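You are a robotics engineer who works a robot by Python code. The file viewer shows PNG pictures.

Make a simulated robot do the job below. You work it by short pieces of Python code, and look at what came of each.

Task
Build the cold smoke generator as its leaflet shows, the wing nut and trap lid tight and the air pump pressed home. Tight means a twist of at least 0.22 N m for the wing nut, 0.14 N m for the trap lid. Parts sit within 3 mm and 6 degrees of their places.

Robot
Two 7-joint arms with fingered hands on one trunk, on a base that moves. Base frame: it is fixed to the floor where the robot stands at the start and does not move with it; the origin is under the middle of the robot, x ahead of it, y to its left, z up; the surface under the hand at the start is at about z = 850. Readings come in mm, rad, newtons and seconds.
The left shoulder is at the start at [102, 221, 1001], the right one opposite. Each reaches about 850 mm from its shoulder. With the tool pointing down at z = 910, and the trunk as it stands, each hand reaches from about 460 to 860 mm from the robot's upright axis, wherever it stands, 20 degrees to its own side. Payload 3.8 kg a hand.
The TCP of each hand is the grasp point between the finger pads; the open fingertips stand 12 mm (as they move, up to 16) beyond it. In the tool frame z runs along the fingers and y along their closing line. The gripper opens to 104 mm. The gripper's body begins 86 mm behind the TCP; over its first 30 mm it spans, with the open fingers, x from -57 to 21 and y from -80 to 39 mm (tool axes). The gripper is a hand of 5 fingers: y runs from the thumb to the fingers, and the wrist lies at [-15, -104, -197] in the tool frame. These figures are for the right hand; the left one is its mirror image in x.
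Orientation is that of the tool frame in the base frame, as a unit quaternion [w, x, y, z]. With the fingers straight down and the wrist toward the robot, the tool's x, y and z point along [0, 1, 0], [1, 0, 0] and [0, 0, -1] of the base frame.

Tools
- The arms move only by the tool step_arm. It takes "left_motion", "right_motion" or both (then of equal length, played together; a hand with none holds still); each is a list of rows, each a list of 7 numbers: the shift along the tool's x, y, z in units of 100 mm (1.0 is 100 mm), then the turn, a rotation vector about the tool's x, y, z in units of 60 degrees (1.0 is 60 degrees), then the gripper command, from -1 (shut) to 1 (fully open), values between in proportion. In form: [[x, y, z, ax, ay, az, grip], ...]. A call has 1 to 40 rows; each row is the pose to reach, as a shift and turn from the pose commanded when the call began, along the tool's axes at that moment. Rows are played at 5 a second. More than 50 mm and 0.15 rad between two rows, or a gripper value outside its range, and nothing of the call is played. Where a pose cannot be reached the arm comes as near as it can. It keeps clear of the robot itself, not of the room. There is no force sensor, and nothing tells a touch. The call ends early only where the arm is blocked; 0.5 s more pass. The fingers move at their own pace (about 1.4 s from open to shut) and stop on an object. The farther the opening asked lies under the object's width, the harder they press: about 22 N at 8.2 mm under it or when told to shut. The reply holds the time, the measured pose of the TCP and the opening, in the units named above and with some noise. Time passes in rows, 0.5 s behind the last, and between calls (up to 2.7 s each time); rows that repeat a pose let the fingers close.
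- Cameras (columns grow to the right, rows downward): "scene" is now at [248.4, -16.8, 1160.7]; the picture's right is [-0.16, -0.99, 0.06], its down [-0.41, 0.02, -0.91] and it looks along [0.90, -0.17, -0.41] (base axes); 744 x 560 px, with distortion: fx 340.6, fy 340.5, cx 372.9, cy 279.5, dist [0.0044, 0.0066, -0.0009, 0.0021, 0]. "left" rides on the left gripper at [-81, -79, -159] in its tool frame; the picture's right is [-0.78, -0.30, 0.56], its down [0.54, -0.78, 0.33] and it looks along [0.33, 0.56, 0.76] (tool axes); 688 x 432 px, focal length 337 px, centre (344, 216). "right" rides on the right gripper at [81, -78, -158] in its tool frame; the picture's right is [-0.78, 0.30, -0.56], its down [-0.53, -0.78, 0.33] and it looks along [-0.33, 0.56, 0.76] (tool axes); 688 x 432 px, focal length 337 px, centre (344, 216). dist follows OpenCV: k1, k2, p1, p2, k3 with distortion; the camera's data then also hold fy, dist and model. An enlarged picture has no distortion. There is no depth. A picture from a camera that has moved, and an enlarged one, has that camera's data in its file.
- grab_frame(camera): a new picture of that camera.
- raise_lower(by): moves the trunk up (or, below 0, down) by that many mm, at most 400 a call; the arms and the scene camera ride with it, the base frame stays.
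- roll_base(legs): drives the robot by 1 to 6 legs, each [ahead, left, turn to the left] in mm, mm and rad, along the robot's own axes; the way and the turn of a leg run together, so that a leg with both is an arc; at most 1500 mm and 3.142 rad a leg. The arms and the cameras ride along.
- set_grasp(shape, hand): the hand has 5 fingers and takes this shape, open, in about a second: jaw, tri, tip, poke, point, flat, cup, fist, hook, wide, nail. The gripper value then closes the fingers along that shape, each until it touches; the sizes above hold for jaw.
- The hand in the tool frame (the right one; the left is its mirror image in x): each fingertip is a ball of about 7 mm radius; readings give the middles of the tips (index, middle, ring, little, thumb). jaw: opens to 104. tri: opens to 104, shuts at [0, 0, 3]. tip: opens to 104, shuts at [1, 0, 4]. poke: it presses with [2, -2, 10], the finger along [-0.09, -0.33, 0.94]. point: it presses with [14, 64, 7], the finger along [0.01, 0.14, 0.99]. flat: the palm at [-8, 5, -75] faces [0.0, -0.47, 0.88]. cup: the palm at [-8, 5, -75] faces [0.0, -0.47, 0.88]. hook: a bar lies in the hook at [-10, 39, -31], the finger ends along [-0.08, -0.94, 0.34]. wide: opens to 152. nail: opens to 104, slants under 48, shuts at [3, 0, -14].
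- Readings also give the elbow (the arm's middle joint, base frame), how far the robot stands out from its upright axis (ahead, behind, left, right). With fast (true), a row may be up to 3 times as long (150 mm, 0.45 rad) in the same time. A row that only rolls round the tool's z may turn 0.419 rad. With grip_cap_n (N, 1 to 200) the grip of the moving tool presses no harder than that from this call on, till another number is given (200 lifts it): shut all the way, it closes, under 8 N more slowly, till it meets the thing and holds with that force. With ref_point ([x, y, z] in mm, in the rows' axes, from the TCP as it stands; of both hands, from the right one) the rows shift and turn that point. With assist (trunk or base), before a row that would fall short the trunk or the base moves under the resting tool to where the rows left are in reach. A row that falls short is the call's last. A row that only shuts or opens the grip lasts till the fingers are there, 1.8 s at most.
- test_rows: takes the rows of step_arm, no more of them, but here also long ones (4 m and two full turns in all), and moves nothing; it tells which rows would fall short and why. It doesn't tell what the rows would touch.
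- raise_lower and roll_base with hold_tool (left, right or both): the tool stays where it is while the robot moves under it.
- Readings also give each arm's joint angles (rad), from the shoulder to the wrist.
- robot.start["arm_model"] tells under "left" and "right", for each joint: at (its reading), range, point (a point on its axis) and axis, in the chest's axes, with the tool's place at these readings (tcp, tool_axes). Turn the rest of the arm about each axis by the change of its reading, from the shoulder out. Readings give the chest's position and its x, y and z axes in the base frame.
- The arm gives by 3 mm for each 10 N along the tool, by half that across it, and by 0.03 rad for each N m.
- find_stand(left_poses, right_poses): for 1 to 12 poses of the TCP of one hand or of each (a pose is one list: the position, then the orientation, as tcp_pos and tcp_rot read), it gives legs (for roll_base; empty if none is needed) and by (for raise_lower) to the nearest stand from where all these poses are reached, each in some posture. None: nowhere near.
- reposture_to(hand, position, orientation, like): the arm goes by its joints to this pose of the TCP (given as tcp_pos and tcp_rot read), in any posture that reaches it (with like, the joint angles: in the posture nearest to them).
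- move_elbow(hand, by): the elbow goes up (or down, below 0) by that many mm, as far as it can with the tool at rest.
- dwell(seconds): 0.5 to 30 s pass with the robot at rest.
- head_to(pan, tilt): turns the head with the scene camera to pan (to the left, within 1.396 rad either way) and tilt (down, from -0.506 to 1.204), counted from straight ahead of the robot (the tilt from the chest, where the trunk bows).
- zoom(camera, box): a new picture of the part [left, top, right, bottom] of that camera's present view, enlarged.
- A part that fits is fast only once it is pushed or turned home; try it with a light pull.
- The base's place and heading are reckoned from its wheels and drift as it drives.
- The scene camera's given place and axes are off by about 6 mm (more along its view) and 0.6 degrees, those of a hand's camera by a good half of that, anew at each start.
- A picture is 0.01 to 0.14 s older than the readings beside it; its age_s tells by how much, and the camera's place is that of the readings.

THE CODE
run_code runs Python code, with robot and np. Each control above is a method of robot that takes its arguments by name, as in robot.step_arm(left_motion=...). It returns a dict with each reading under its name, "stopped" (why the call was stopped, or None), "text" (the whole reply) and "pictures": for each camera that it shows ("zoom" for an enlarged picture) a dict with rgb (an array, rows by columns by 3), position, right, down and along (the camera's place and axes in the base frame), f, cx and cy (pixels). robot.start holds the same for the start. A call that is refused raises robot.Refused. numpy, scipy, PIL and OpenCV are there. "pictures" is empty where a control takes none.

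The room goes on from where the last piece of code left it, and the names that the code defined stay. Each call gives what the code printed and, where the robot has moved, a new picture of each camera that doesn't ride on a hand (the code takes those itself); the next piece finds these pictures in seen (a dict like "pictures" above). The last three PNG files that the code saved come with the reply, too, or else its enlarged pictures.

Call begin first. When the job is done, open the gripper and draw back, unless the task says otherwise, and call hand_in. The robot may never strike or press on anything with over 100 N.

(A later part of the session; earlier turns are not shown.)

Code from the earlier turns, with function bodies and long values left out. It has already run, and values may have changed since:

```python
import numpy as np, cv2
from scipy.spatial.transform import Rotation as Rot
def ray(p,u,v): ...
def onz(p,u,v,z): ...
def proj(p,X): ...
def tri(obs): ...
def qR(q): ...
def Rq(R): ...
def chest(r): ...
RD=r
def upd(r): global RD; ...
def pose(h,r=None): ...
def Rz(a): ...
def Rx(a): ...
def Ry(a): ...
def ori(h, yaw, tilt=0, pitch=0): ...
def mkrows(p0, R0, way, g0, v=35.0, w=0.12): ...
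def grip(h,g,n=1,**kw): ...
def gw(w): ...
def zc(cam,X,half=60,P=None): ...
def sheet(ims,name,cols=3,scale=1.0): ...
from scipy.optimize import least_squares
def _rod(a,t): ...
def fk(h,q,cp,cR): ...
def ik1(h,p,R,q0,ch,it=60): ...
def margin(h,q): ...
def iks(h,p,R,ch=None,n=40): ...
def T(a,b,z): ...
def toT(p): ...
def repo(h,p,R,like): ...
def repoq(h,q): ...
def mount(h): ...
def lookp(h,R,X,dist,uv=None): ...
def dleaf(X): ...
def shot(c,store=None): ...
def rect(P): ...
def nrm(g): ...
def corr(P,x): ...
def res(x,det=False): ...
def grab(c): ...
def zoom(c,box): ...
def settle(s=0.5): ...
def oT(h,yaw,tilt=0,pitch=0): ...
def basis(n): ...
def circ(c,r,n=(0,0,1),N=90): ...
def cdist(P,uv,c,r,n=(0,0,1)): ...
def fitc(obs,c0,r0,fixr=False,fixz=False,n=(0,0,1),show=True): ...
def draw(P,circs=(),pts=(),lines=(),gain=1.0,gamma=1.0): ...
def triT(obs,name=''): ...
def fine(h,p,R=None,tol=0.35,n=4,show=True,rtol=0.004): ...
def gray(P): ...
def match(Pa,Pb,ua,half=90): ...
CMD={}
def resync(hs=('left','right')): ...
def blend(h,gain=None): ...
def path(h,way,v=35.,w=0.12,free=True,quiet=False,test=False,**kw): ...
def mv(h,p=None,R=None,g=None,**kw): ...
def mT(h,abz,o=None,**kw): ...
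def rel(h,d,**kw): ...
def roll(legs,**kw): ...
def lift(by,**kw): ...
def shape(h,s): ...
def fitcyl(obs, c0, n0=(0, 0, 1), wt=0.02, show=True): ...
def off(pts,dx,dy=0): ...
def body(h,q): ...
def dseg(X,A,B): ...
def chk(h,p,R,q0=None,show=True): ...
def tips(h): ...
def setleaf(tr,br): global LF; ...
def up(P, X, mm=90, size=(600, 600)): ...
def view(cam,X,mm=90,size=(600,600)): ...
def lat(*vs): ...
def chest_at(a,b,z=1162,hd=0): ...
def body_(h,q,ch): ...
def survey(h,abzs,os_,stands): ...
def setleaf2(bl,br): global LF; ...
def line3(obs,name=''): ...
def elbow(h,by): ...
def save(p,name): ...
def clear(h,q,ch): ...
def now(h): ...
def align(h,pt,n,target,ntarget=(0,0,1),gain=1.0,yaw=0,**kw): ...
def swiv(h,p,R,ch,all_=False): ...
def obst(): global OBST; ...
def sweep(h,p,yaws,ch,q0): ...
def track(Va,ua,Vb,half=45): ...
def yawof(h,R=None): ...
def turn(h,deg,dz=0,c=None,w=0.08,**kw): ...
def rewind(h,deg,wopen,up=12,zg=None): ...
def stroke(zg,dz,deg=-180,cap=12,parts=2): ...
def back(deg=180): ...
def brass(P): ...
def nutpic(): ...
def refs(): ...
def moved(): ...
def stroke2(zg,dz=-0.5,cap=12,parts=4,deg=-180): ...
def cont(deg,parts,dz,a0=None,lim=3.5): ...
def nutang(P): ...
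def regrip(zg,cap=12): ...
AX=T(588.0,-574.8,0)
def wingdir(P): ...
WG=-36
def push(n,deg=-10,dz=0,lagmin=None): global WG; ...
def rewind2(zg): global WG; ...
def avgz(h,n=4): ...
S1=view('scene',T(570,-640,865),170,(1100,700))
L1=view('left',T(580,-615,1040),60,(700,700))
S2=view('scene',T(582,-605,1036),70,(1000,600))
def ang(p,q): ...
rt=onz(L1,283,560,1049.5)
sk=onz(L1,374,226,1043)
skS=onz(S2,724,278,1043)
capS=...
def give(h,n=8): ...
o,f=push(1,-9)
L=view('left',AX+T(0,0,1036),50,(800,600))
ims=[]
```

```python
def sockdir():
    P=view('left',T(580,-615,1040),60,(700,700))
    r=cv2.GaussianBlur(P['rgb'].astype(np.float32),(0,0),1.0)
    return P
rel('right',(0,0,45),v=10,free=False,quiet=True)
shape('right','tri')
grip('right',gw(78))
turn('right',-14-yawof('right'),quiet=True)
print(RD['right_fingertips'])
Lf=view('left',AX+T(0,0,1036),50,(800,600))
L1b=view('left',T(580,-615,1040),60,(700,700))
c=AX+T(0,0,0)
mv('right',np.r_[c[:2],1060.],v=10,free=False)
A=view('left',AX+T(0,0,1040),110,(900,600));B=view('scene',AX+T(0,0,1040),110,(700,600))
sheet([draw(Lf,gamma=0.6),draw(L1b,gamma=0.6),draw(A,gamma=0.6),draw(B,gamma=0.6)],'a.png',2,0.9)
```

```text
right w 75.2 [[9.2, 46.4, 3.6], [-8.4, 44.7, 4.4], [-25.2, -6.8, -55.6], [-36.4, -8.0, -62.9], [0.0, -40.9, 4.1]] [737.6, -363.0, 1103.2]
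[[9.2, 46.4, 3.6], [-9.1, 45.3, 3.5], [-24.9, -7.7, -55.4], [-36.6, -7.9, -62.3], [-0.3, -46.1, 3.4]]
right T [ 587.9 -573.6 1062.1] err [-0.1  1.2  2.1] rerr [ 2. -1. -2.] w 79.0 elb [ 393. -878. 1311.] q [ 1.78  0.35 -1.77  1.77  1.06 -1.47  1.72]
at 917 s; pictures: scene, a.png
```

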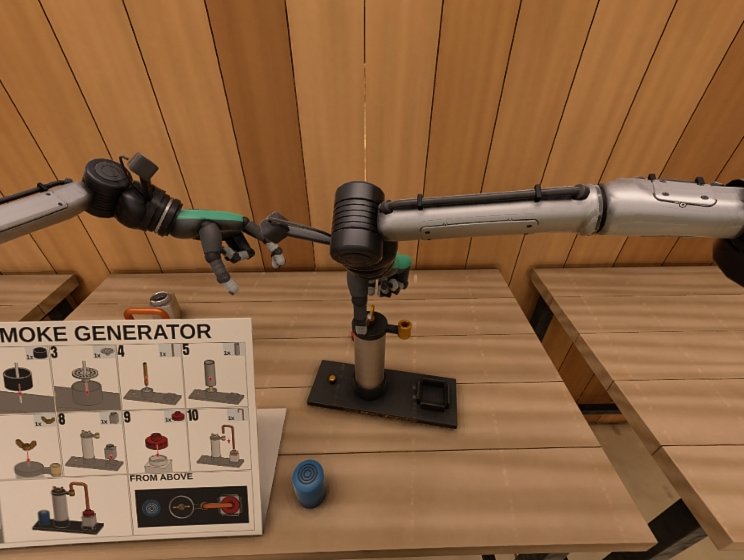

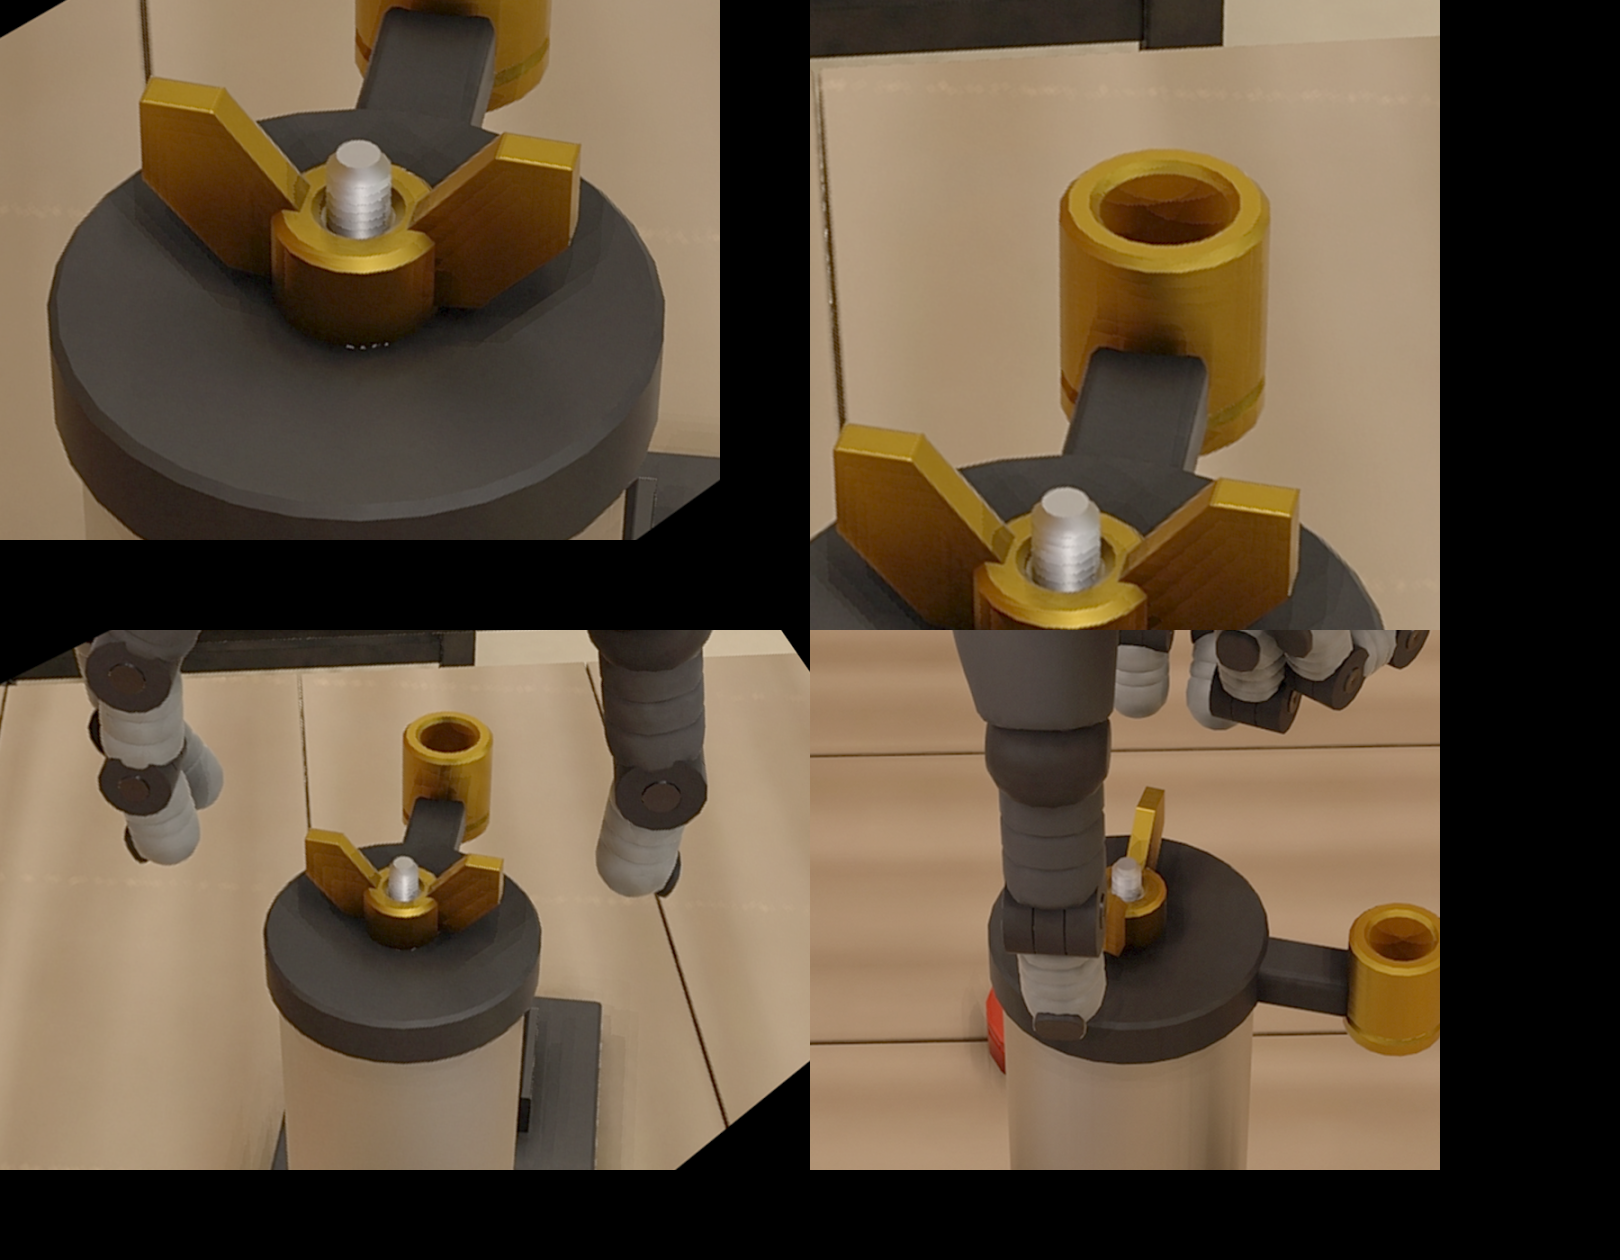

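```python
REF=refs();LREF=L1b
def lstate():
    P=view('left',T(580,-615,1040),60,(700,700))
    out={}
    for nm,uv,hw in (('sock',(395.,235.),110),('rod',(283.,565.),36),('wing',(500.,555.),55)):
        out[nm]=match(LREF,P,np.array(uv),hw)
    sk=onz(P,out['sock'][0],out['sock'][1]-9.4,1043);rt=onz(P,out['rod'][0],out['rod'][1]-5,1049.5)
    w=onz(P,out['wing'][0]+42,out['wing'][1]-15,1053)
    print('   sockdir %.1f'%ang(rt,sk)[0],'rod',toT(rt)[:2].round(1),'wing %.1f'%(ang(rt,w)[0]-180),'plate',moved()[1])
    return P
lstate()
mv('right',np.r_[AX[:2],1029.5],v=8,free=False)
grip('right',gw(60));grip('right',-1,grip_cap_n=10)
ims=[lstate()]
turn('right',2.5,quiet=True);ims.append(lstate())
turn('right',2.5,quiet=True);ims.append(lstate())
ims.append(view('left',AX+T(0,0,1040),110,(700,700)))
sheet([draw(i,gamma=0.6) for i in ims],'a.png',2,0.7)
```

```text
   sockdir -103.7 rod [ 588.3 -574.8] wing -10.0 plate [ 0. -0.]
right T [ 589.  -574.7 1032.3] err [1.  0.1 2.8] rerr [ 2. -1. -2.] w 79.0 elb [ 396. -875. 1294.] q [ 1.74  0.35 -1.81  1.76  1.   -1.44  1.75]
right w 58.7 [[8.0, 35.4, 4.1], [-8.7, 36.0, 4.6], [-24.9, -7.7, -55.4], [-35.7, -8.8, -60.9], [-0.3, -37.2, 2.0]] [738.4, -362.4, 1032.5]
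right w 49.9 [[8.7, 30.9, 4.2], [-8.9, 31.0, 4.2], [-24.9, -6.8, -61.0], [-36.2, -7.5, -67.3], [1.0, -35.0, 3.7]] [738.5, -362.4, 1032.0]
   sockdir -44.6 rod [ 588.3 -574.8] wing -224.2 plate [ 0.1 -0.1]
   sockdir -44.3 rod [ 588.3 -574.9] wing -224.5 plate [ 0.  -0.1]
   sockdir -44.2 rod [ 588.2 -575. ] wing -10.1 plate [-0.  -0.2]
at 922 s; pictures: scene, a.png
```

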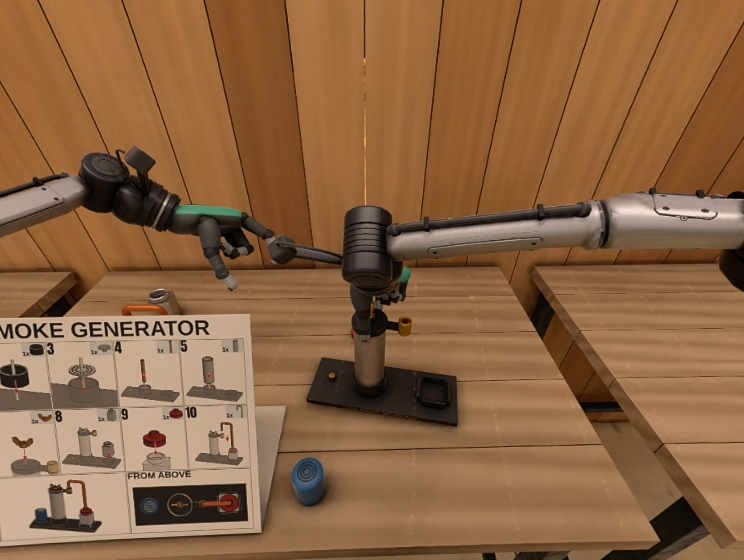

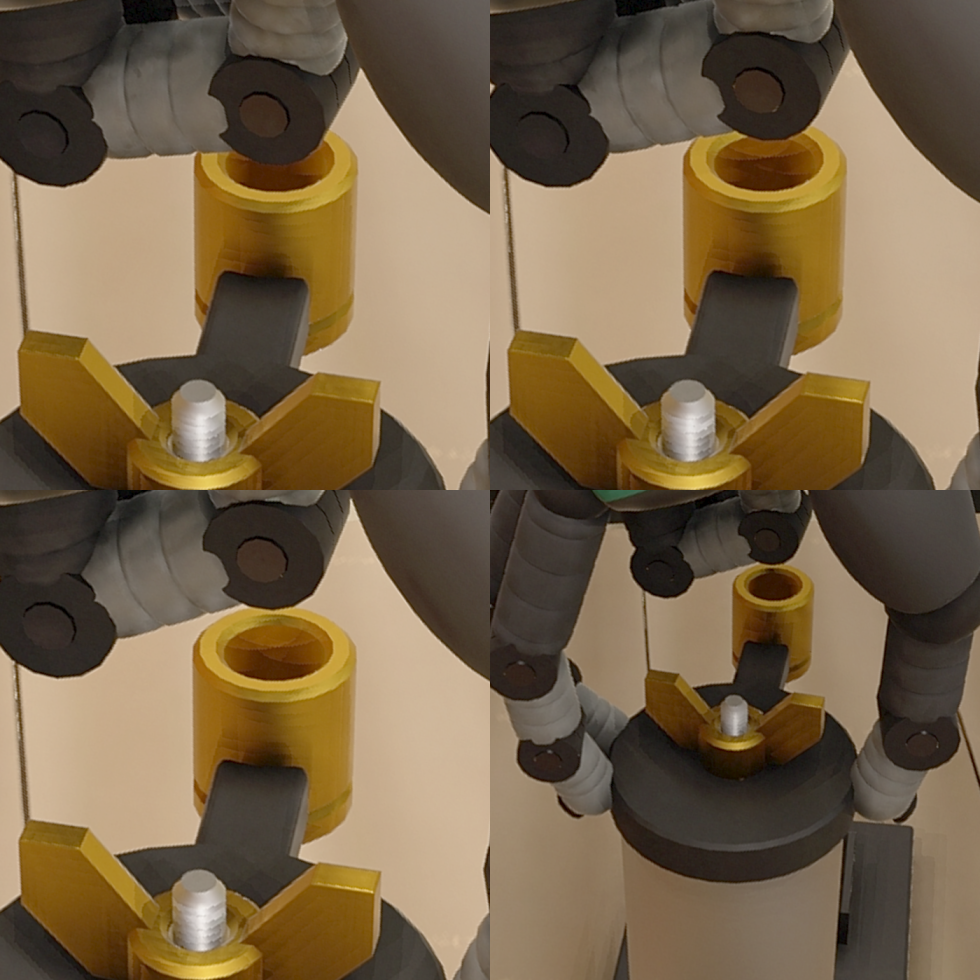

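```python
def lstate():
    P=view('left',T(580,-615,1040),60,(700,700))
    out={}
    for nm,uv,hw in (('sock',(395.,410.),75),('rod',(283.,565.),36)):
        out[nm]=match(LREF,P,np.array(uv),hw)
    sk=onz(P,395.6+(out['sock'][0]-395),225.6,1043);rt=onz(P,out['rod'][0],out['rod'][1]-5,1049.5)
    print('   sockdir %.1f'%ang(rt,sk)[0],'rod',toT(rt)[:2].round(1),'plate',moved()[1])
    return P
print(RD['right_fingertips'],RD['right_gripper_width']);give('right',1)
lstate()
for k in range(3):
    settle(2.0);P=lstate();print(RD['right_fingertips'][:2],RD['right_fingertips'][4])
```

```text
[[8.1, 30.9, 3.8], [-8.9, 31.0, 4.2], [-25.7, -4.2, -65.7], [-36.7, -6.7, -69.9], [2.3, -34.8, 3.2]] 49.8
   give rot [ 4.  -0.1 -7. ] +- [0. 0. 0.] pos [ 1.6 -1.5  2.9] w nan
   sockdir -103.7 rod [ 588.1 -575. ] plate [ 0.  -0.1]
   sockdir -103.6 rod [ 588.1 -575. ] plate [ 0.  -0.1]
[[9.3, 31.0, 4.1], [-8.9, 31.0, 4.2]] [-0.5, -35.2, 2.7]
   sockdir -103.6 rod [ 588.  -575.1] plate [ 0.1 -0.1]
[[9.3, 31.0, 4.1], [-8.9, 31.0, 4.2]] [-0.5, -35.2, 2.7]
   sockdir -103.6 rod [ 588.  -575.1] plate [-0.  -0.1]
[[9.3, 31.0, 4.1], [-8.9, 31.0, 4.2]] [-0.5, -35.2, 2.7]
at 929 s; pictures: scene, 1789_zoom.png, 1791_zoom.png, 1793_zoom.png
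```

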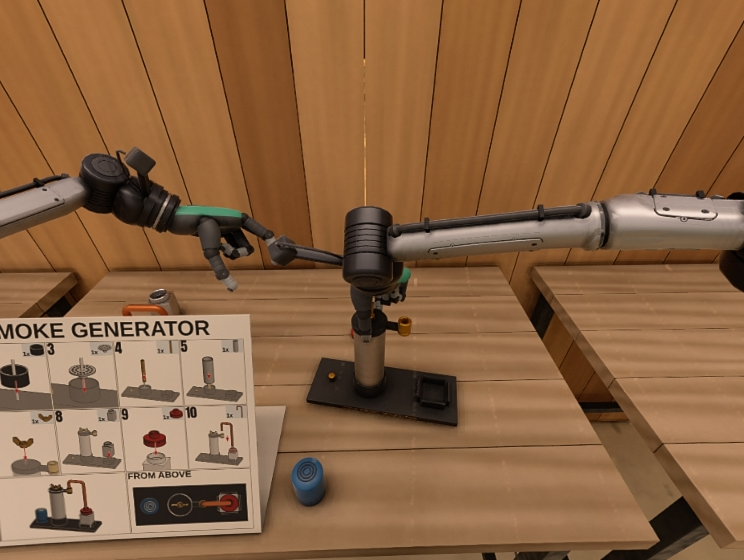

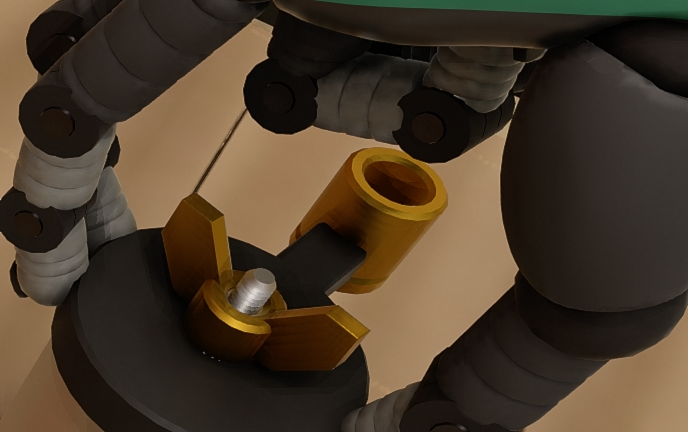

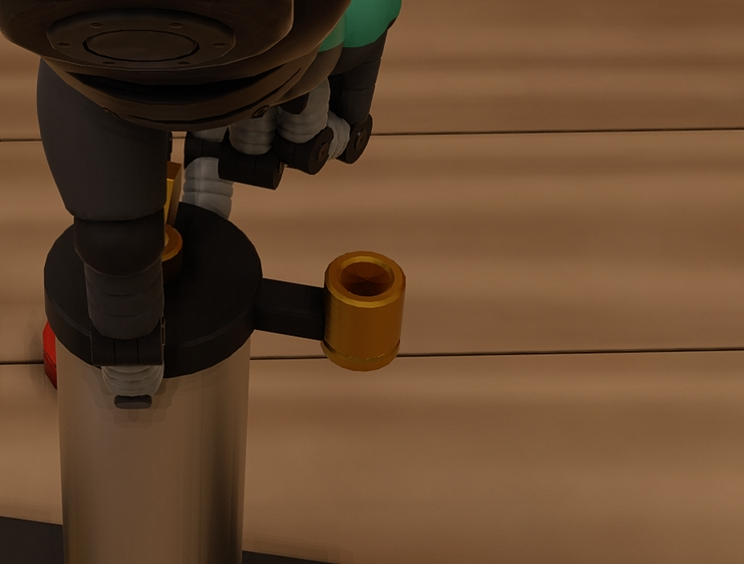

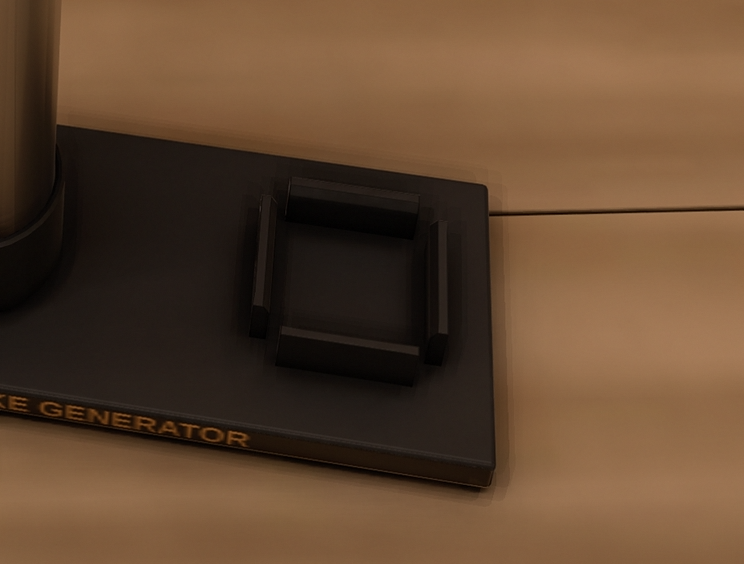

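```python
turn('right',-2,quiet=True)
grip('right',gw(76))
mv('right',np.r_[AX[:2],1095.],v=12,free=False,quiet=True)
shape('right','tip');grip('right',gw(22),grip_cap_n=22)
turn('right',-54-yawof('right'),quiet=True)
lstate()
P=view('left',AX+T(0,0,1036),50,(800,600))
wl=onz(P,163,97,1053);wr=onz(P,642,162,1053);print('wing',ang(wr,wl))
mv('right',np.r_[AX[:2],1066.],v=8,free=False)
print(RD['right_fingertips'])
A=view('left',AX+T(0,0,1036),50,(800,600));B=nutpic()
sheet([draw(P,gamma=0.6),draw(A,gamma=0.6),draw(B,gamma=0.6)],'a.png',2,0.8)
```

```text
right w 77.1 [[9.5, 44.7, 4.2], [-8.3, 44.9, 4.2], [-25.0, -7.0, -56.9], [-36.6, -8.1, -63.3], [-0.2, -46.6, 2.7]] [739.7, -362.9, 1032.7]
right w 21.8 [[-0.4, 18.3, 4.6], [-9.1, -3.9, -47.1], [-24.8, -7.4, -55.8], [-35.5, -7.6, -62.3], [-0.5, -17.2, 3.3]] [737.4, -362.0, 1096.7]
   sockdir -103.5 rod [ 586.1 -574.5] plate [ 0.  -0.1]
wing (np.float64(-15.168807295174336), np.float64(39.67793966284575))
right T [ 588.3 -575.1 1067.5] err [ 0.3 -0.3  1.5] rerr [ 1. -2.  2.] w 22.7 elb [ 401. -807. 1305.] q [ 1.77  0.12 -1.74  1.46  1.24 -1.84  2.22]
[[-0.4, 18.3, 4.6], [-9.1, -3.9, -47.1], [-24.8, -7.4, -55.8], [-35.5, -7.6, -62.3], [0.4, -19.1, 2.6]]
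at 939 s; pictures: scene, a.png
```

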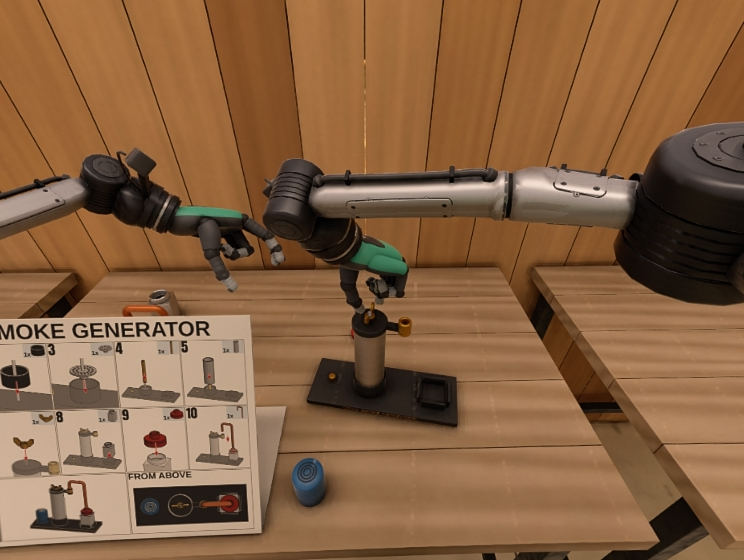

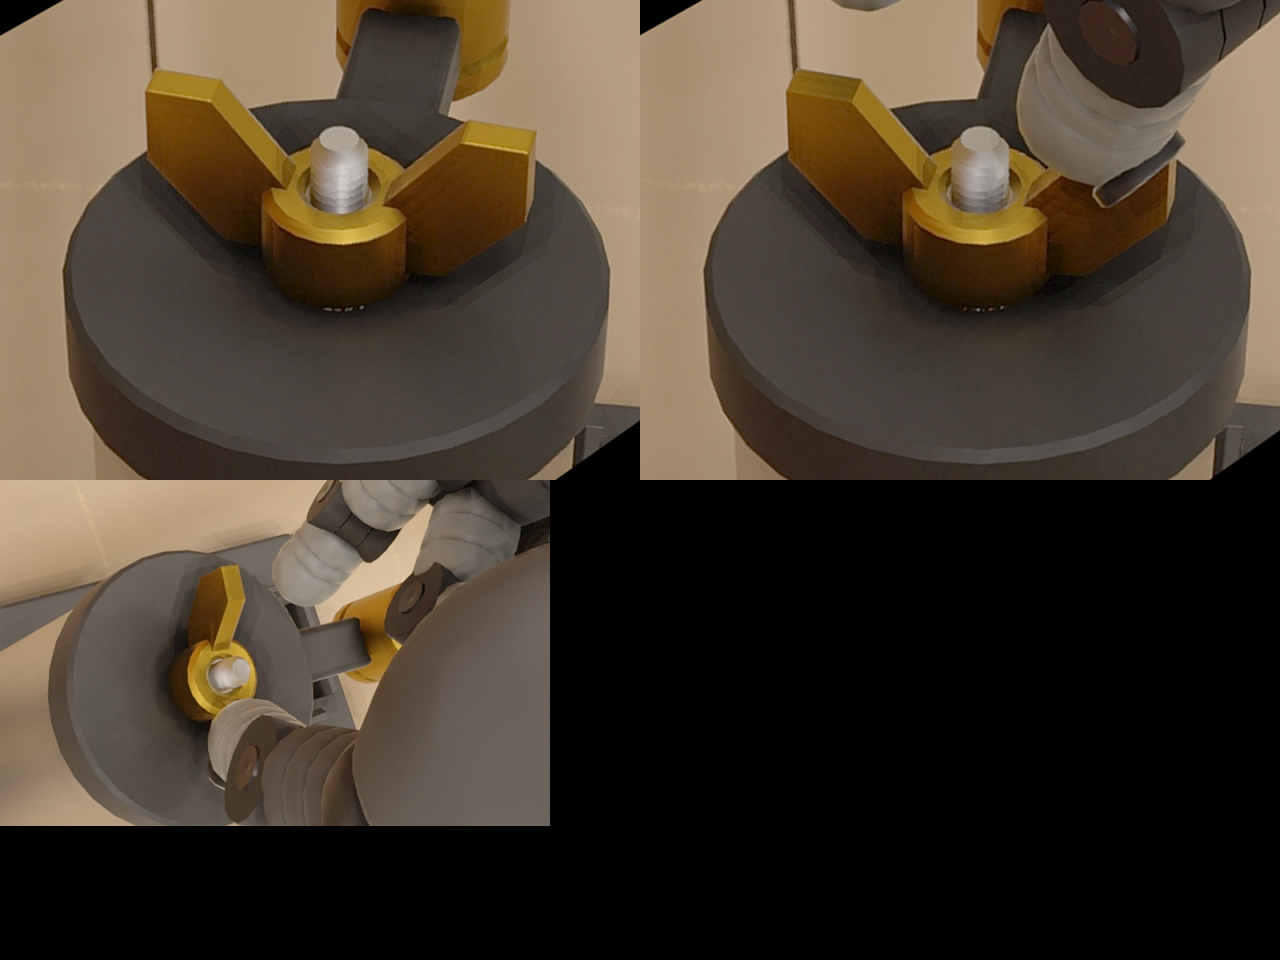

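```python
def wingL(P,g):
    global WG
    w0=WG;WG=g;a,s=wingdir(P);WG=w0;return a,s
def step(deg,g,dz=0):
    turn('right',deg,dz,quiet=True,w=0.06)
    A=view('left',AX+T(0,0,1036),50,(640,480));a,s=wingL(A,g)
    B=nutpic();b,s2=wingL(B,g)
    m=moved();p1,R1_=pose('right');er=toT(Rot.from_matrix(R1_@CMD['right'][1].T).as_rotvec())
    print(' yaw %.0f wingL %.1f (%.2f) wingR %.1f (%.2f) lead %.1f'%(yawof('right'),a,s,b,s2,yawof('right')-a),'sock',m[0],'plate',m[1],'rz %.0f'%(er[2]*1000),RD['right_fingertips'][0],RD['right_fingertips'][4])
    return A,a
NZ=1032.4
print(wingL(view('left',AX+T(0,0,1036),50,(640,480)),-16))
mv('right',np.r_[AX[:2],1049.],v=5,free=False)
ims=[];g=-16
for d in (6,4,3,3,3,4,6):
    A,g=step(d,g);ims.append(A)
sheet([draw(i,gamma=0.6) for i in ims[1:]],'a.png',3,0.8)
```

```text
(np.float64(-22.17182578439228), np.float32(0.70582587))
right T [ 589.2 -574.2 1052.4] err [1.2 0.6 3.4] rerr [ 1. -2.  2.] w 22.7 elb [ 407. -807. 1300.] q [ 1.78  0.11 -1.78  1.47  1.26 -1.81  2.24]
 yaw -48 wingL -34.0 (0.57) wingR -16.7 (0.61) lead -14.0 sock [ 0.1 -0.2] plate [ 0.  -0.1] rz -0 [-0.4, 18.3, 4.6] [0.4, -19.1, 2.6]
 yaw -44 wingL -44.5 (0.58) wingR -16.8 (0.60) lead 0.5 sock [-0.  -0.2] plate [-0.1 -0. ] rz -4 [-0.4, 18.3, 4.6] [0.4, -19.1, 2.6]
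 yaw -41 wingL -44.2 (0.59) wingR -20.5 (0.59) lead 3.2 sock [ 0.  -0.2] plate [-0. -0.] rz -3 [-0.4, 18.3, 4.6] [0.7, -20.0, 4.5]
 yaw -38 wingL -43.1 (0.58) wingR -20.2 (0.59) lead 5.1 sock [-0.  -0.2] plate [-0.1 -0. ] rz -6 [0.3, 18.8, 4.3] [0.7, -19.2, 2.5]
 yaw -35 wingL -43.3 (0.60) wingR -25.1 (0.57) lead 8.3 sock [ 0.  -0.4] plate [-0.  -0.1] rz -10 [0.3, 18.8, 4.3] [2.1, -19.6, 3.1]
 yaw -31 wingL -20.3 (0.54) wingR -19.3 (0.47) lead -10.7 sock [ 0.  -0.4] plate [-0. -0.] rz -10 [-0.7, 18.1, 3.5] [4.4, -18.2, 2.3]
 yaw -25 wingL -8.1 (0.57) wingR -8.5 (0.52) lead -16.9 sock [ 0.1 -0.6] plate [-0. -0.] rz -4 [-0.5, 19.1, 3.1] [4.0, -19.4, 2.8]
at 946 s; pictures: scene, a.png
```

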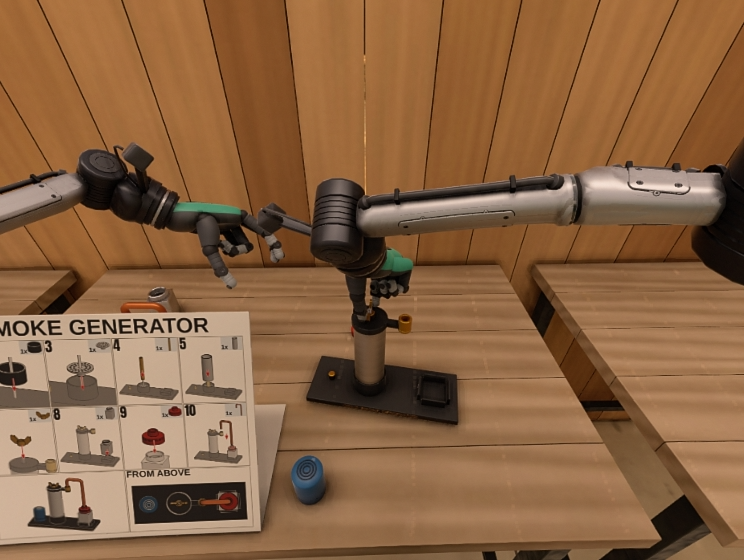

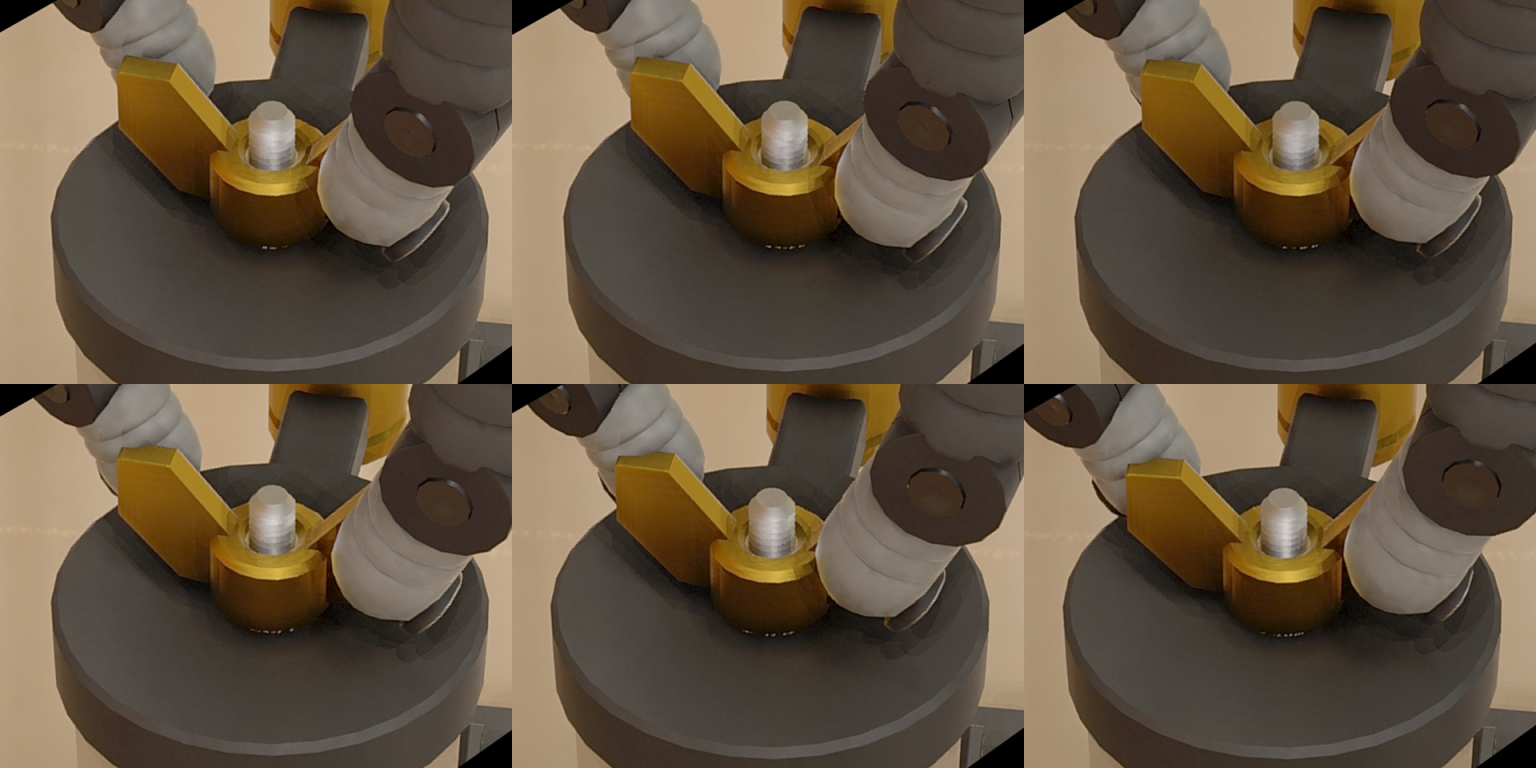

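```python
def step(deg,dz=0,sgn=1):
    turn('right',deg,dz,quiet=True,w=0.06)
    B=nutpic();b,s2=wingL(B,yawof('right')+sgn*24)
    m=moved();p1,R1_=pose('right');er=toT(Rot.from_matrix(R1_@CMD['right'][1].T).as_rotvec())
    print(' yaw %.0f wingR %.1f (%.2f) lead %.1f'%(yawof('right'),b,s2,yawof('right')-b),'sock',m[0],'plate',m[1],'rz %.0f'%(er[2]*1000),RD['right_fingertips'][0],RD['right_fingertips'][4])
    return B
ims=[step(d) for d in (6,8,10,12,15,15,15,15)]
lstate()
sheet([draw(i,gamma=0.6) for i in ims[::2]],'a.png',2,0.8)
```

```text
yaw -19 wingR -2.0 (0.53) lead -17.0 sock [ 0.1 -0.7] plate [-0.  -0.1] rz -2 [-0.5, 19.1, 3.1] [4.0, -19.4, 2.8]
 yaw -11 wingR 6.1 (0.54) lead -17.1 sock [-0.  -0.8] plate [-0.1 -0. ] rz -9 [-0.5, 19.1, 3.1] [2.5, -19.1, 3.7]
 yaw -1 wingR 15.6 (0.55) lead -16.6 sock [ 0.  -0.9] plate [-0.  -0.1] rz -6 [-0.5, 19.1, 3.1] [2.5, -19.1, 3.7]
 yaw 11 wingR 28.0 (0.55) lead -17.0 sock [ 0. -1.] plate [-0.1 -0. ] rz -6 [-0.5, 19.1, 3.1] [2.5, -19.1, 3.7]
 yaw 26 wingR 43.9 (0.56) lead -17.9 sock [ 0.1 -1.1] plate [ 0.  -0.1] rz -6 [-0.5, 19.1, 3.1] [2.5, -19.1, 3.7]
 yaw 41 wingR 58.9 (0.57) lead -17.9 sock [ 0.1 -1.4] plate [ 0.  -0.2] rz -7 [-0.5, 19.1, 3.1] [2.5, -19.1, 3.7]
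 yaw 56 wingR 76.2 (0.59) lead -20.2 sock [ 0.1 -1.4] plate [ 0.  -0.1] rz -3 [-0.5, 19.1, 3.1] [1.5, -18.0, 3.2]
 yaw 71 wingR 93.4 (0.60) lead -22.4 sock [ 0.2 -1.4] plate [ 0.1 -0.1] rz -3 [-0.5, 19.1, 3.1] [0.5, -18.8, 3.2]
   sockdir -117.1 rod [ 575.9 -613.6] plate [ 0.1 -0.1]
at 956 s; pictures: scene, a.png
```

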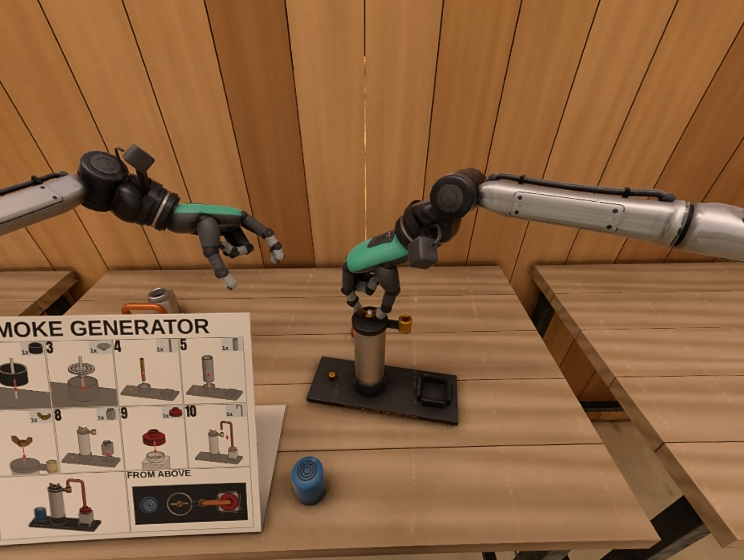

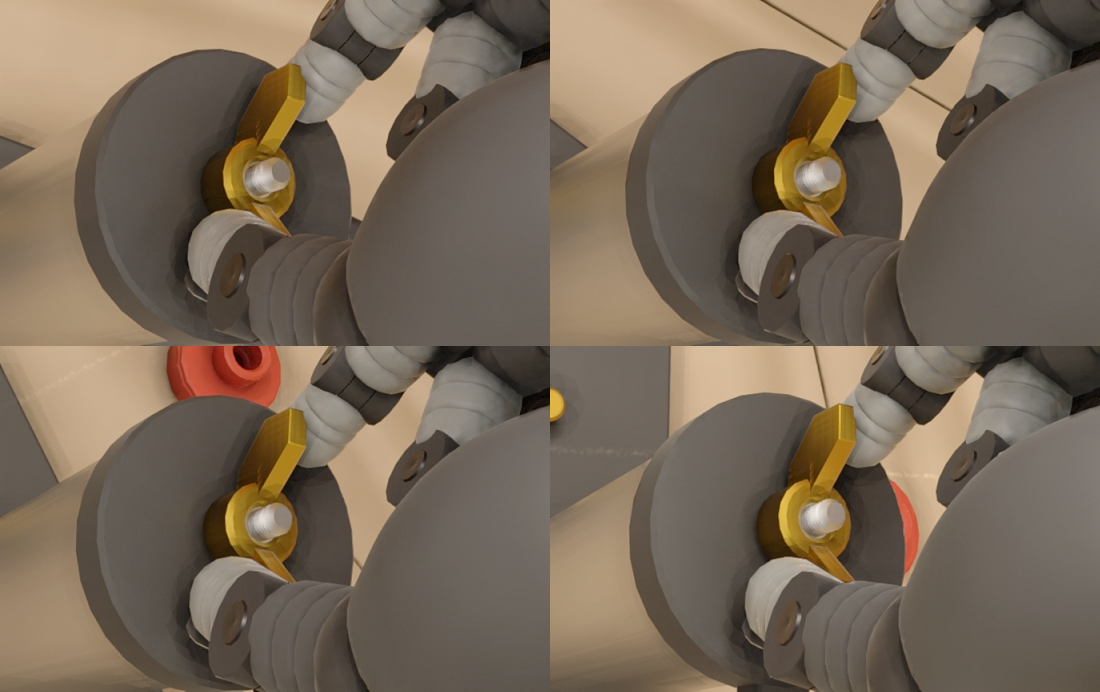

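```python
step(15);step(12)
turn('right',-8,quiet=True)
mv('right',np.r_[AX[:2],1085.],v=10,free=False,quiet=True)
grip('right',gw(76))
turn('right',-14-yawof('right'),quiet=True,w=0.12)
def sockL():
    P=view('left',T(580,-615,1040),60,(700,700))
    a=match(LREF,P,np.array((395.,300.)),95);b=match(LREF,P,np.array((283.,562.)),26)
    sk=onz(P,395.6+(a[0]-395),225.6+(a[1]-300),1043);rt=onz(P,b[0],b[1]-2,1049.5)
    print('   sockdir %.1f'%ang(rt,sk)[0],'rod',toT(rt)[:2].round(1),'scene',moved())
    return P
ims=[sockL()]
mv('right',np.r_[AX[:2],1029.5],v=10,free=False)
grip('right',gw(60));grip('right',-1,grip_cap_n=8)
print(moved())
turn('right',5,quiet=True,w=0.03);print(moved())
grip('right',gw(76))
mv('right',np.r_[AX[:2],1085.],v=10,free=False,quiet=True)
ims.append(sockL())
sheet([draw(i,gamma=0.6) for i in ims],'a.png',2,0.8)
```

```text
yaw 86 wingR 109.6 (0.60) lead -23.6 sock [ 0.1 -1.5] plate [ 0.1 -0.1] rz -2 [-0.5, 19.1, 3.1] [0.5, -18.8, 3.2]
 yaw 98 wingR 121.8 (0.60) lead -23.8 sock [ 0.1 -1.5] plate [ 0.  -0.1] rz -3 [-0.5, 19.1, 3.1] [0.5, -18.8, 3.2]
right w 77.6 [[-0.5, 45.6, 3.9], [-8.2, -3.6, -47.1], [-25.2, -6.8, -55.4], [-37.0, -7.7, -62.2], [0.7, -45.7, 2.8]] [738.4, -362.5, 1086.9]
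   sockdir -101.8 rod [ 588.3 -573.6] scene (array([ 0. , -1.5]), array([-0.1, -0. ]))
right T [ 588.3 -575.8 1033.2] err [ 0.3 -1.   3.7] rerr [-1. -3.  1.] w 77.7 elb [ 397. -867. 1323.] q [ 1.88  0.32 -1.92  1.77  1.11 -1.36  1.79]
right w 61.6 [[0.0, 36.7, 4.1], [-8.6, -4.4, -48.5], [-24.9, -6.8, -56.1], [-37.0, -7.7, -62.2], [-0.2, -37.8, 3.3]] [738.2, -363.6, 1033.1]
right w 52.4 [[-0.4, 33.4, 3.8], [-8.1, -3.9, -54.0], [-25.0, -7.6, -61.6], [-35.8, -7.6, -66.7], [0.1, -35.4, 2.2]] [738.3, -363.7, 1032.9]
(array([ 0.2, -1.6]), array([ 0. , -0.1]))
(array([ 0.1, -5. ]), array([ 0. , -0.1]))
right w 74.0 [[0.1, 44.7, 4.4], [-7.4, -3.8, -46.7], [-25.1, -7.4, -55.8], [-35.6, -8.7, -62.1], [0.4, -46.2, 3.5]] [738.6, -363.5, 1030.5]
   sockdir -97.2 rod [ 586.5 -572.5] scene (array([ 0.1, -4.6]), array([ 0. , -0.1]))
at 974 s; pictures: scene, a.png
```

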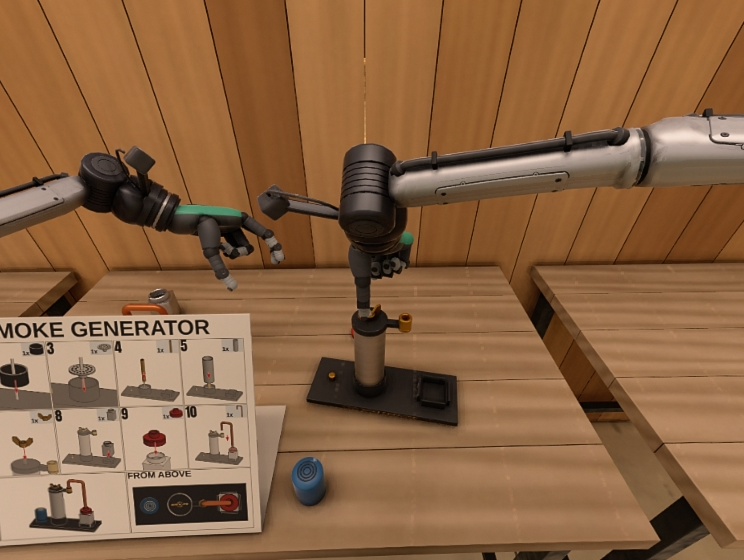

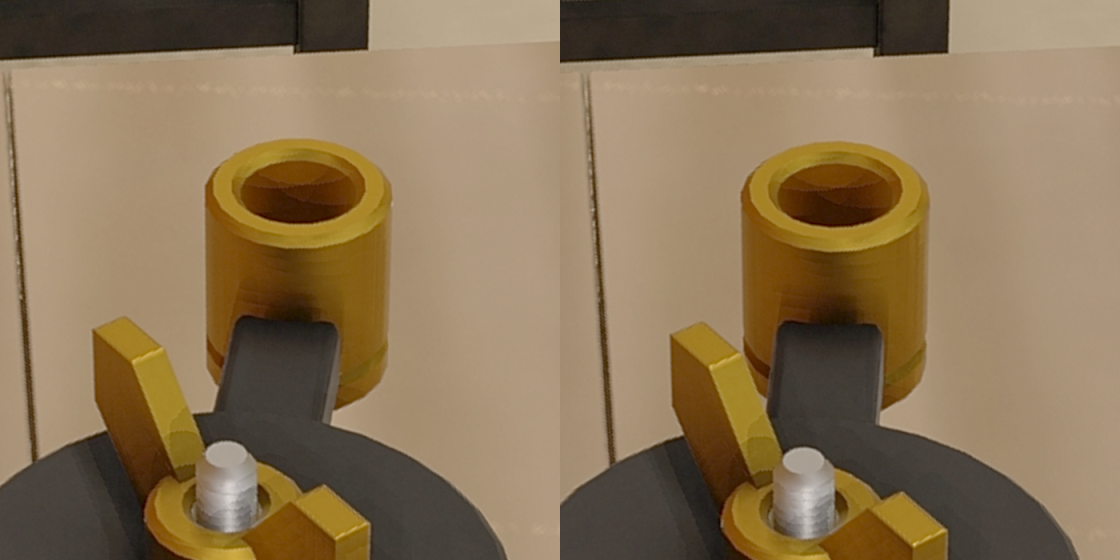

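```python
grip('right',gw(22),grip_cap_n=22)
turn('right',-17-yawof('right'),quiet=True)
mv('right',np.r_[AX[:2],1066.],v=8,free=False,quiet=True)
B=nutpic();print(wingL(B,-56))
mv('right',np.r_[AX[:2],1049.],v=5,free=False)
REF=refs()
ims=[step(d,0,-1) for d in (-14,-11,-10)]
WG=-80.
rewind2(1049.)
ims+=[step(d,0,-1) for d in (-18,-24,-24,-24,-24)]
sheet([draw(i,gamma=0.6) for i in ims[1::2]],'a.png',2,0.8)
```

```text
right w 21.2 [[-0.2, 17.0, 3.8], [-9.0, -4.4, -46.8], [-25.7, -6.7, -56.1], [-35.6, -8.7, -62.1], [0.7, -18.4, 2.3]] [737.6, -362.7, 1087.8]
(np.float64(-57.69221439357762), np.float32(0.7026975))
right T [ 588.7 -575.6 1052.8] err [ 0.7 -0.8  3.8] rerr [ 4. -0.  5.] w 21.5 elb [ 393. -864. 1335.] q [ 1.92  0.31 -1.91  1.76  1.17 -1.39  1.81]
 yaw -31 wingR -59.5 (0.73) lead 28.5 sock [0.1 0.1] plate [0.1 0. ] rz -1 [-0.5, 18.3, 4.5] [-0.7, -19.8, 2.6]
 yaw -42 wingR -69.2 (0.73) lead 27.2 sock [-0.   0.1] plate [-0.  0.] rz 0 [-0.5, 18.3, 4.5] [-0.7, -19.3, 2.6]
 yaw -52 wingR -79.7 (0.73) lead 27.7 sock [0.  0.1] plate [-0.   0.1] rz 1 [-0.5, 18.3, 4.5] [0.6, -18.8, 2.5]
right T [ 588.2 -576.3 1050.9] err [ 0.2 -1.5  1.9] rerr [-0.  6.  0.] w 21.7 elb [ 409. -830. 1248.] q [ 1.59  0.2  -1.54  0.92  2.18 -1.63 -1.63]
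 yaw 118 wingR 92.6 (0.72) lead 25.4 sock [0.  0.1] plate [ 0.1 -0.1] rz -0 [-0.5, 18.3, 4.5] [-1.1, -20.1, 2.9]
 yaw 94 wingR 66.7 (0.73) lead 27.3 sock [0.1 0.4] plate [0.1 0. ] rz 2 [-0.5, 18.3, 4.5] [0.0, -18.8, 3.5]
 yaw 70 wingR 44.1 (0.74) lead 25.9 sock [0.  0.4] plate [ 0.1 -0.1] rz 4 [-0.5, 18.3, 4.5] [-1.3, -19.5, 3.6]
 yaw 46 wingR 23.8 (0.71) lead 22.2 sock [0.1 0.7] plate [ 0.1 -0. ] rz 3 [0.6, 17.0, 2.7] [-2.0, -16.6, 2.2]
 yaw 22 wingR 3.5 (0.67) lead 18.5 sock [-0.1  0. ] plate [-0.2 -0.9] rz 5 [1.9, 15.8, 4.6] [-4.1, -15.4, 2.3]
at 999 s; pictures: scene, a.png
```

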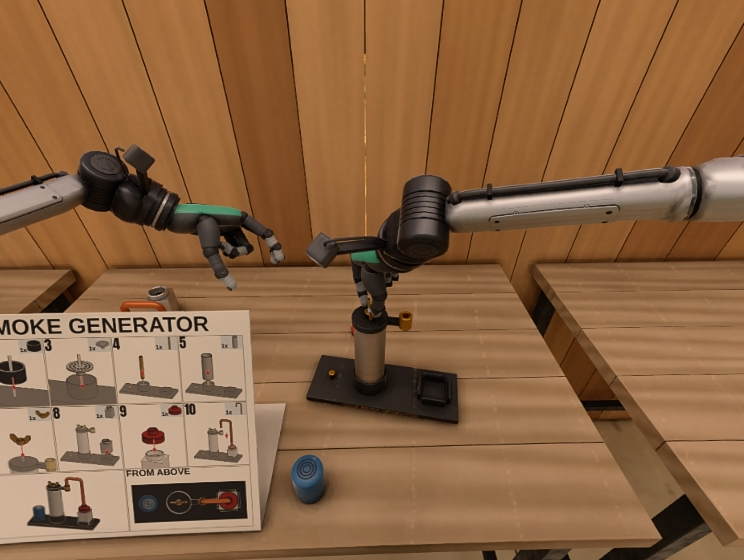

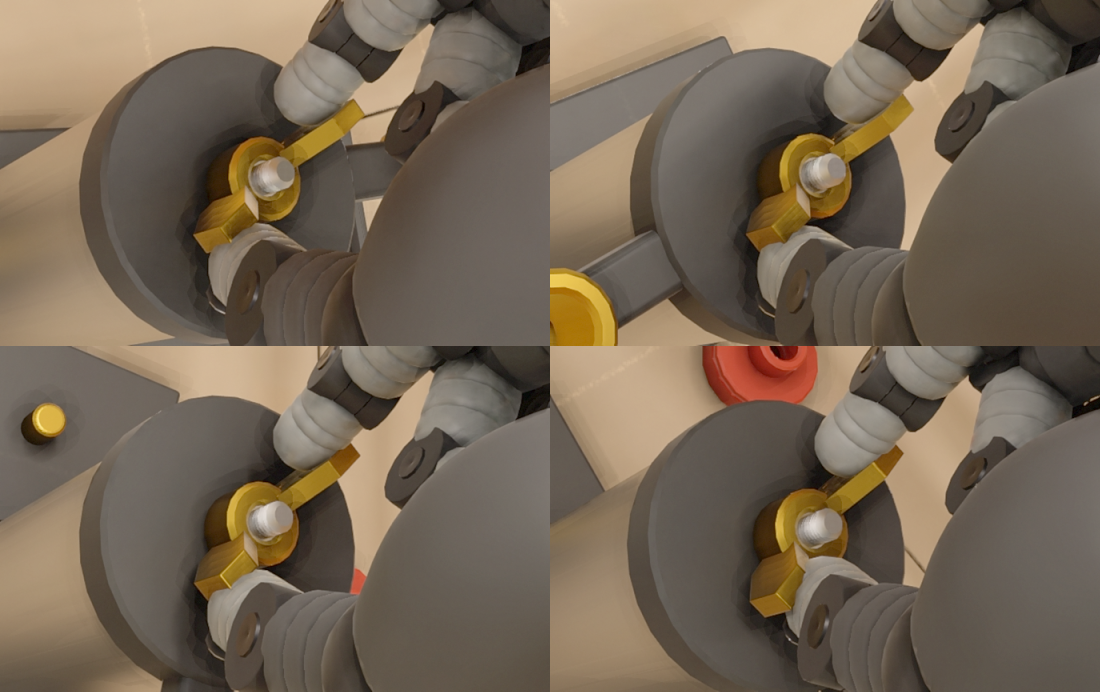

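```python
def camshift(A,B,h='right',show=True):
    a=cv2.cvtColor(A['rgb'],cv2.COLOR_RGB2GRAY);b=cv2.cvtColor(B['rgb'],cv2.COLOR_RGB2GRAY)
    af=cv2.GaussianBlur(a.astype(np.float32),(0,0),1.2);bf=cv2.GaussianBlur(b.astype(np.float32),(0,0),1.2)
    hp=lambda x:(np.log(x+8)-cv2.GaussianBlur(np.log(x+8),(0,0),8))
    af,bf=hp(af),hp(bf)
    r=cv2.GaussianBlur(A['rgb'].astype(np.float32),(0,0),1.5);r2=cv2.GaussianBlur(B['rgb'].astype(np.float32),(0,0),1.5)
    wood=lambda r:((r[...,0]-r[...,2])/(r[...,0]+r[...,2]+6)>0.22)&((r[...,0]-r[...,2])/(r[...,0]+r[...,2]+6)<0.5)&(r[...,1]>0.55*r[...,0])&(r[...,1]<0.9*r[...,0])
    m=cv2.morphologyEx((wood(r)&wood(r2)).astype(np.uint8),cv2.MORPH_CLOSE,np.ones((7,7)));m=cv2.erode(m,np.ones((21,21)));m[:12]=0;m[-12:]=0;m[:,:12]=0;m[:,-12:]=0
    v,u=np.nonzero(m);x=(u-A['cx'])/A['f'];y=(v-A['cy'])/A['f']
    Rc=np.c_[A['right'],A['down'],A['along']];d=np.c_[x,y,np.ones_like(x)];dw=d@Rc.T
    Z=np.where(dw[:,2]<-0.3,(850-A['position'][2])/np.minimum(dw[:,2],-0.3),1200)
    gx=cv2.Sobel(af,cv2.CV_32F,1,0,ksize=3)/8;gy=cv2.Sobel(af,cv2.CV_32F,0,1,ksize=3)/8
    tcp=CMD[h][0];Xw=A['position']+dw*Z[:,None]
    def flow(p):
        Y=(Xw-tcp-p[3:])@Rot.from_rotvec(p[:3]).as_matrix()+tcp;c=(Y-A['position'])@Rc
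        return A['f']*c[:,0]/c[:,2]+A['cx'],A['f']*c[:,1]/c[:,2]+A['cy']
    from scipy.ndimage import map_coordinates as mc
    def f(p):
        uu,vv=flow(p*[1e-3,1e-3,1e-3,1,1,1]);return np.r_[mc(bf,[vv,uu],order=1)-af[v,u],0.01*p[3:]]
    s=least_squares(f,np.zeros(6),diff_step=None,jac=lambda p:np.stack([(f(p+e*0.5)-f(p-e*0.5)) for e in np.eye(6)],1),loss='soft_l1',f_scale=0.02,max_nfev=15)
    if show: print('   cam turned (mrad, T axes)',toT(s.x[:3]).round(1),'shift',toT(s.x[3:]).round(2),'n',len(u))
    return toT(s.x[:3]),m
A0=grab('right');A1=grab('right');camshift(A0,A1)
Ll=view('left',AX+T(0,0,1036),50,(800,600));print(RD['right_fingertips'][0],RD['right_fingertips'][4],RD['right_gripper_width'])
grip('right',gw(56));settle(0.5)
A2=grab('right');_,m=camshift(A1,A2)
print(moved());give('right',1)
Lu=view('left',AX+T(0,0,1036),50,(800,600))
A2m=dict(A2);A2m['rgb']=(A2['rgb']*(0.5+0.5*m[...,None])).astype(np.uint8)
sheet([draw(Ll,gamma=0.6),draw(Lu,gamma=0.6),draw(A1),draw(A2m)],'a.png',2,0.9)
```

```text
cam turned (mrad, T axes) [0. 0. 0.] shift [ 0.01 -0.01  0.01] n 155481
[1.9, 15.8, 4.6] [-4.1, -15.4, 2.3] 20.9
right w 56.8 [[-0.7, 35.1, 4.0], [-8.1, -4.2, -47.2], [-23.7, -6.8, -55.4], [-35.7, -8.0, -62.0], [0.5, -36.7, 3.3]] [738.1, -362.4, 1052.4]
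   cam turned (mrad, T axes) [ 2.5  0.6 -1.7] shift [-0.19 -2.01  0.14] n 153778
(array([0.1, 0.9]), array([ 0.1, -0.1]))
   give rot [ 5.9 -2.8  2.5] +- [0. 0. 0.] pos [0.3 0.5 3.3] w nan
at 1002 s; pictures: scene, a.png
```

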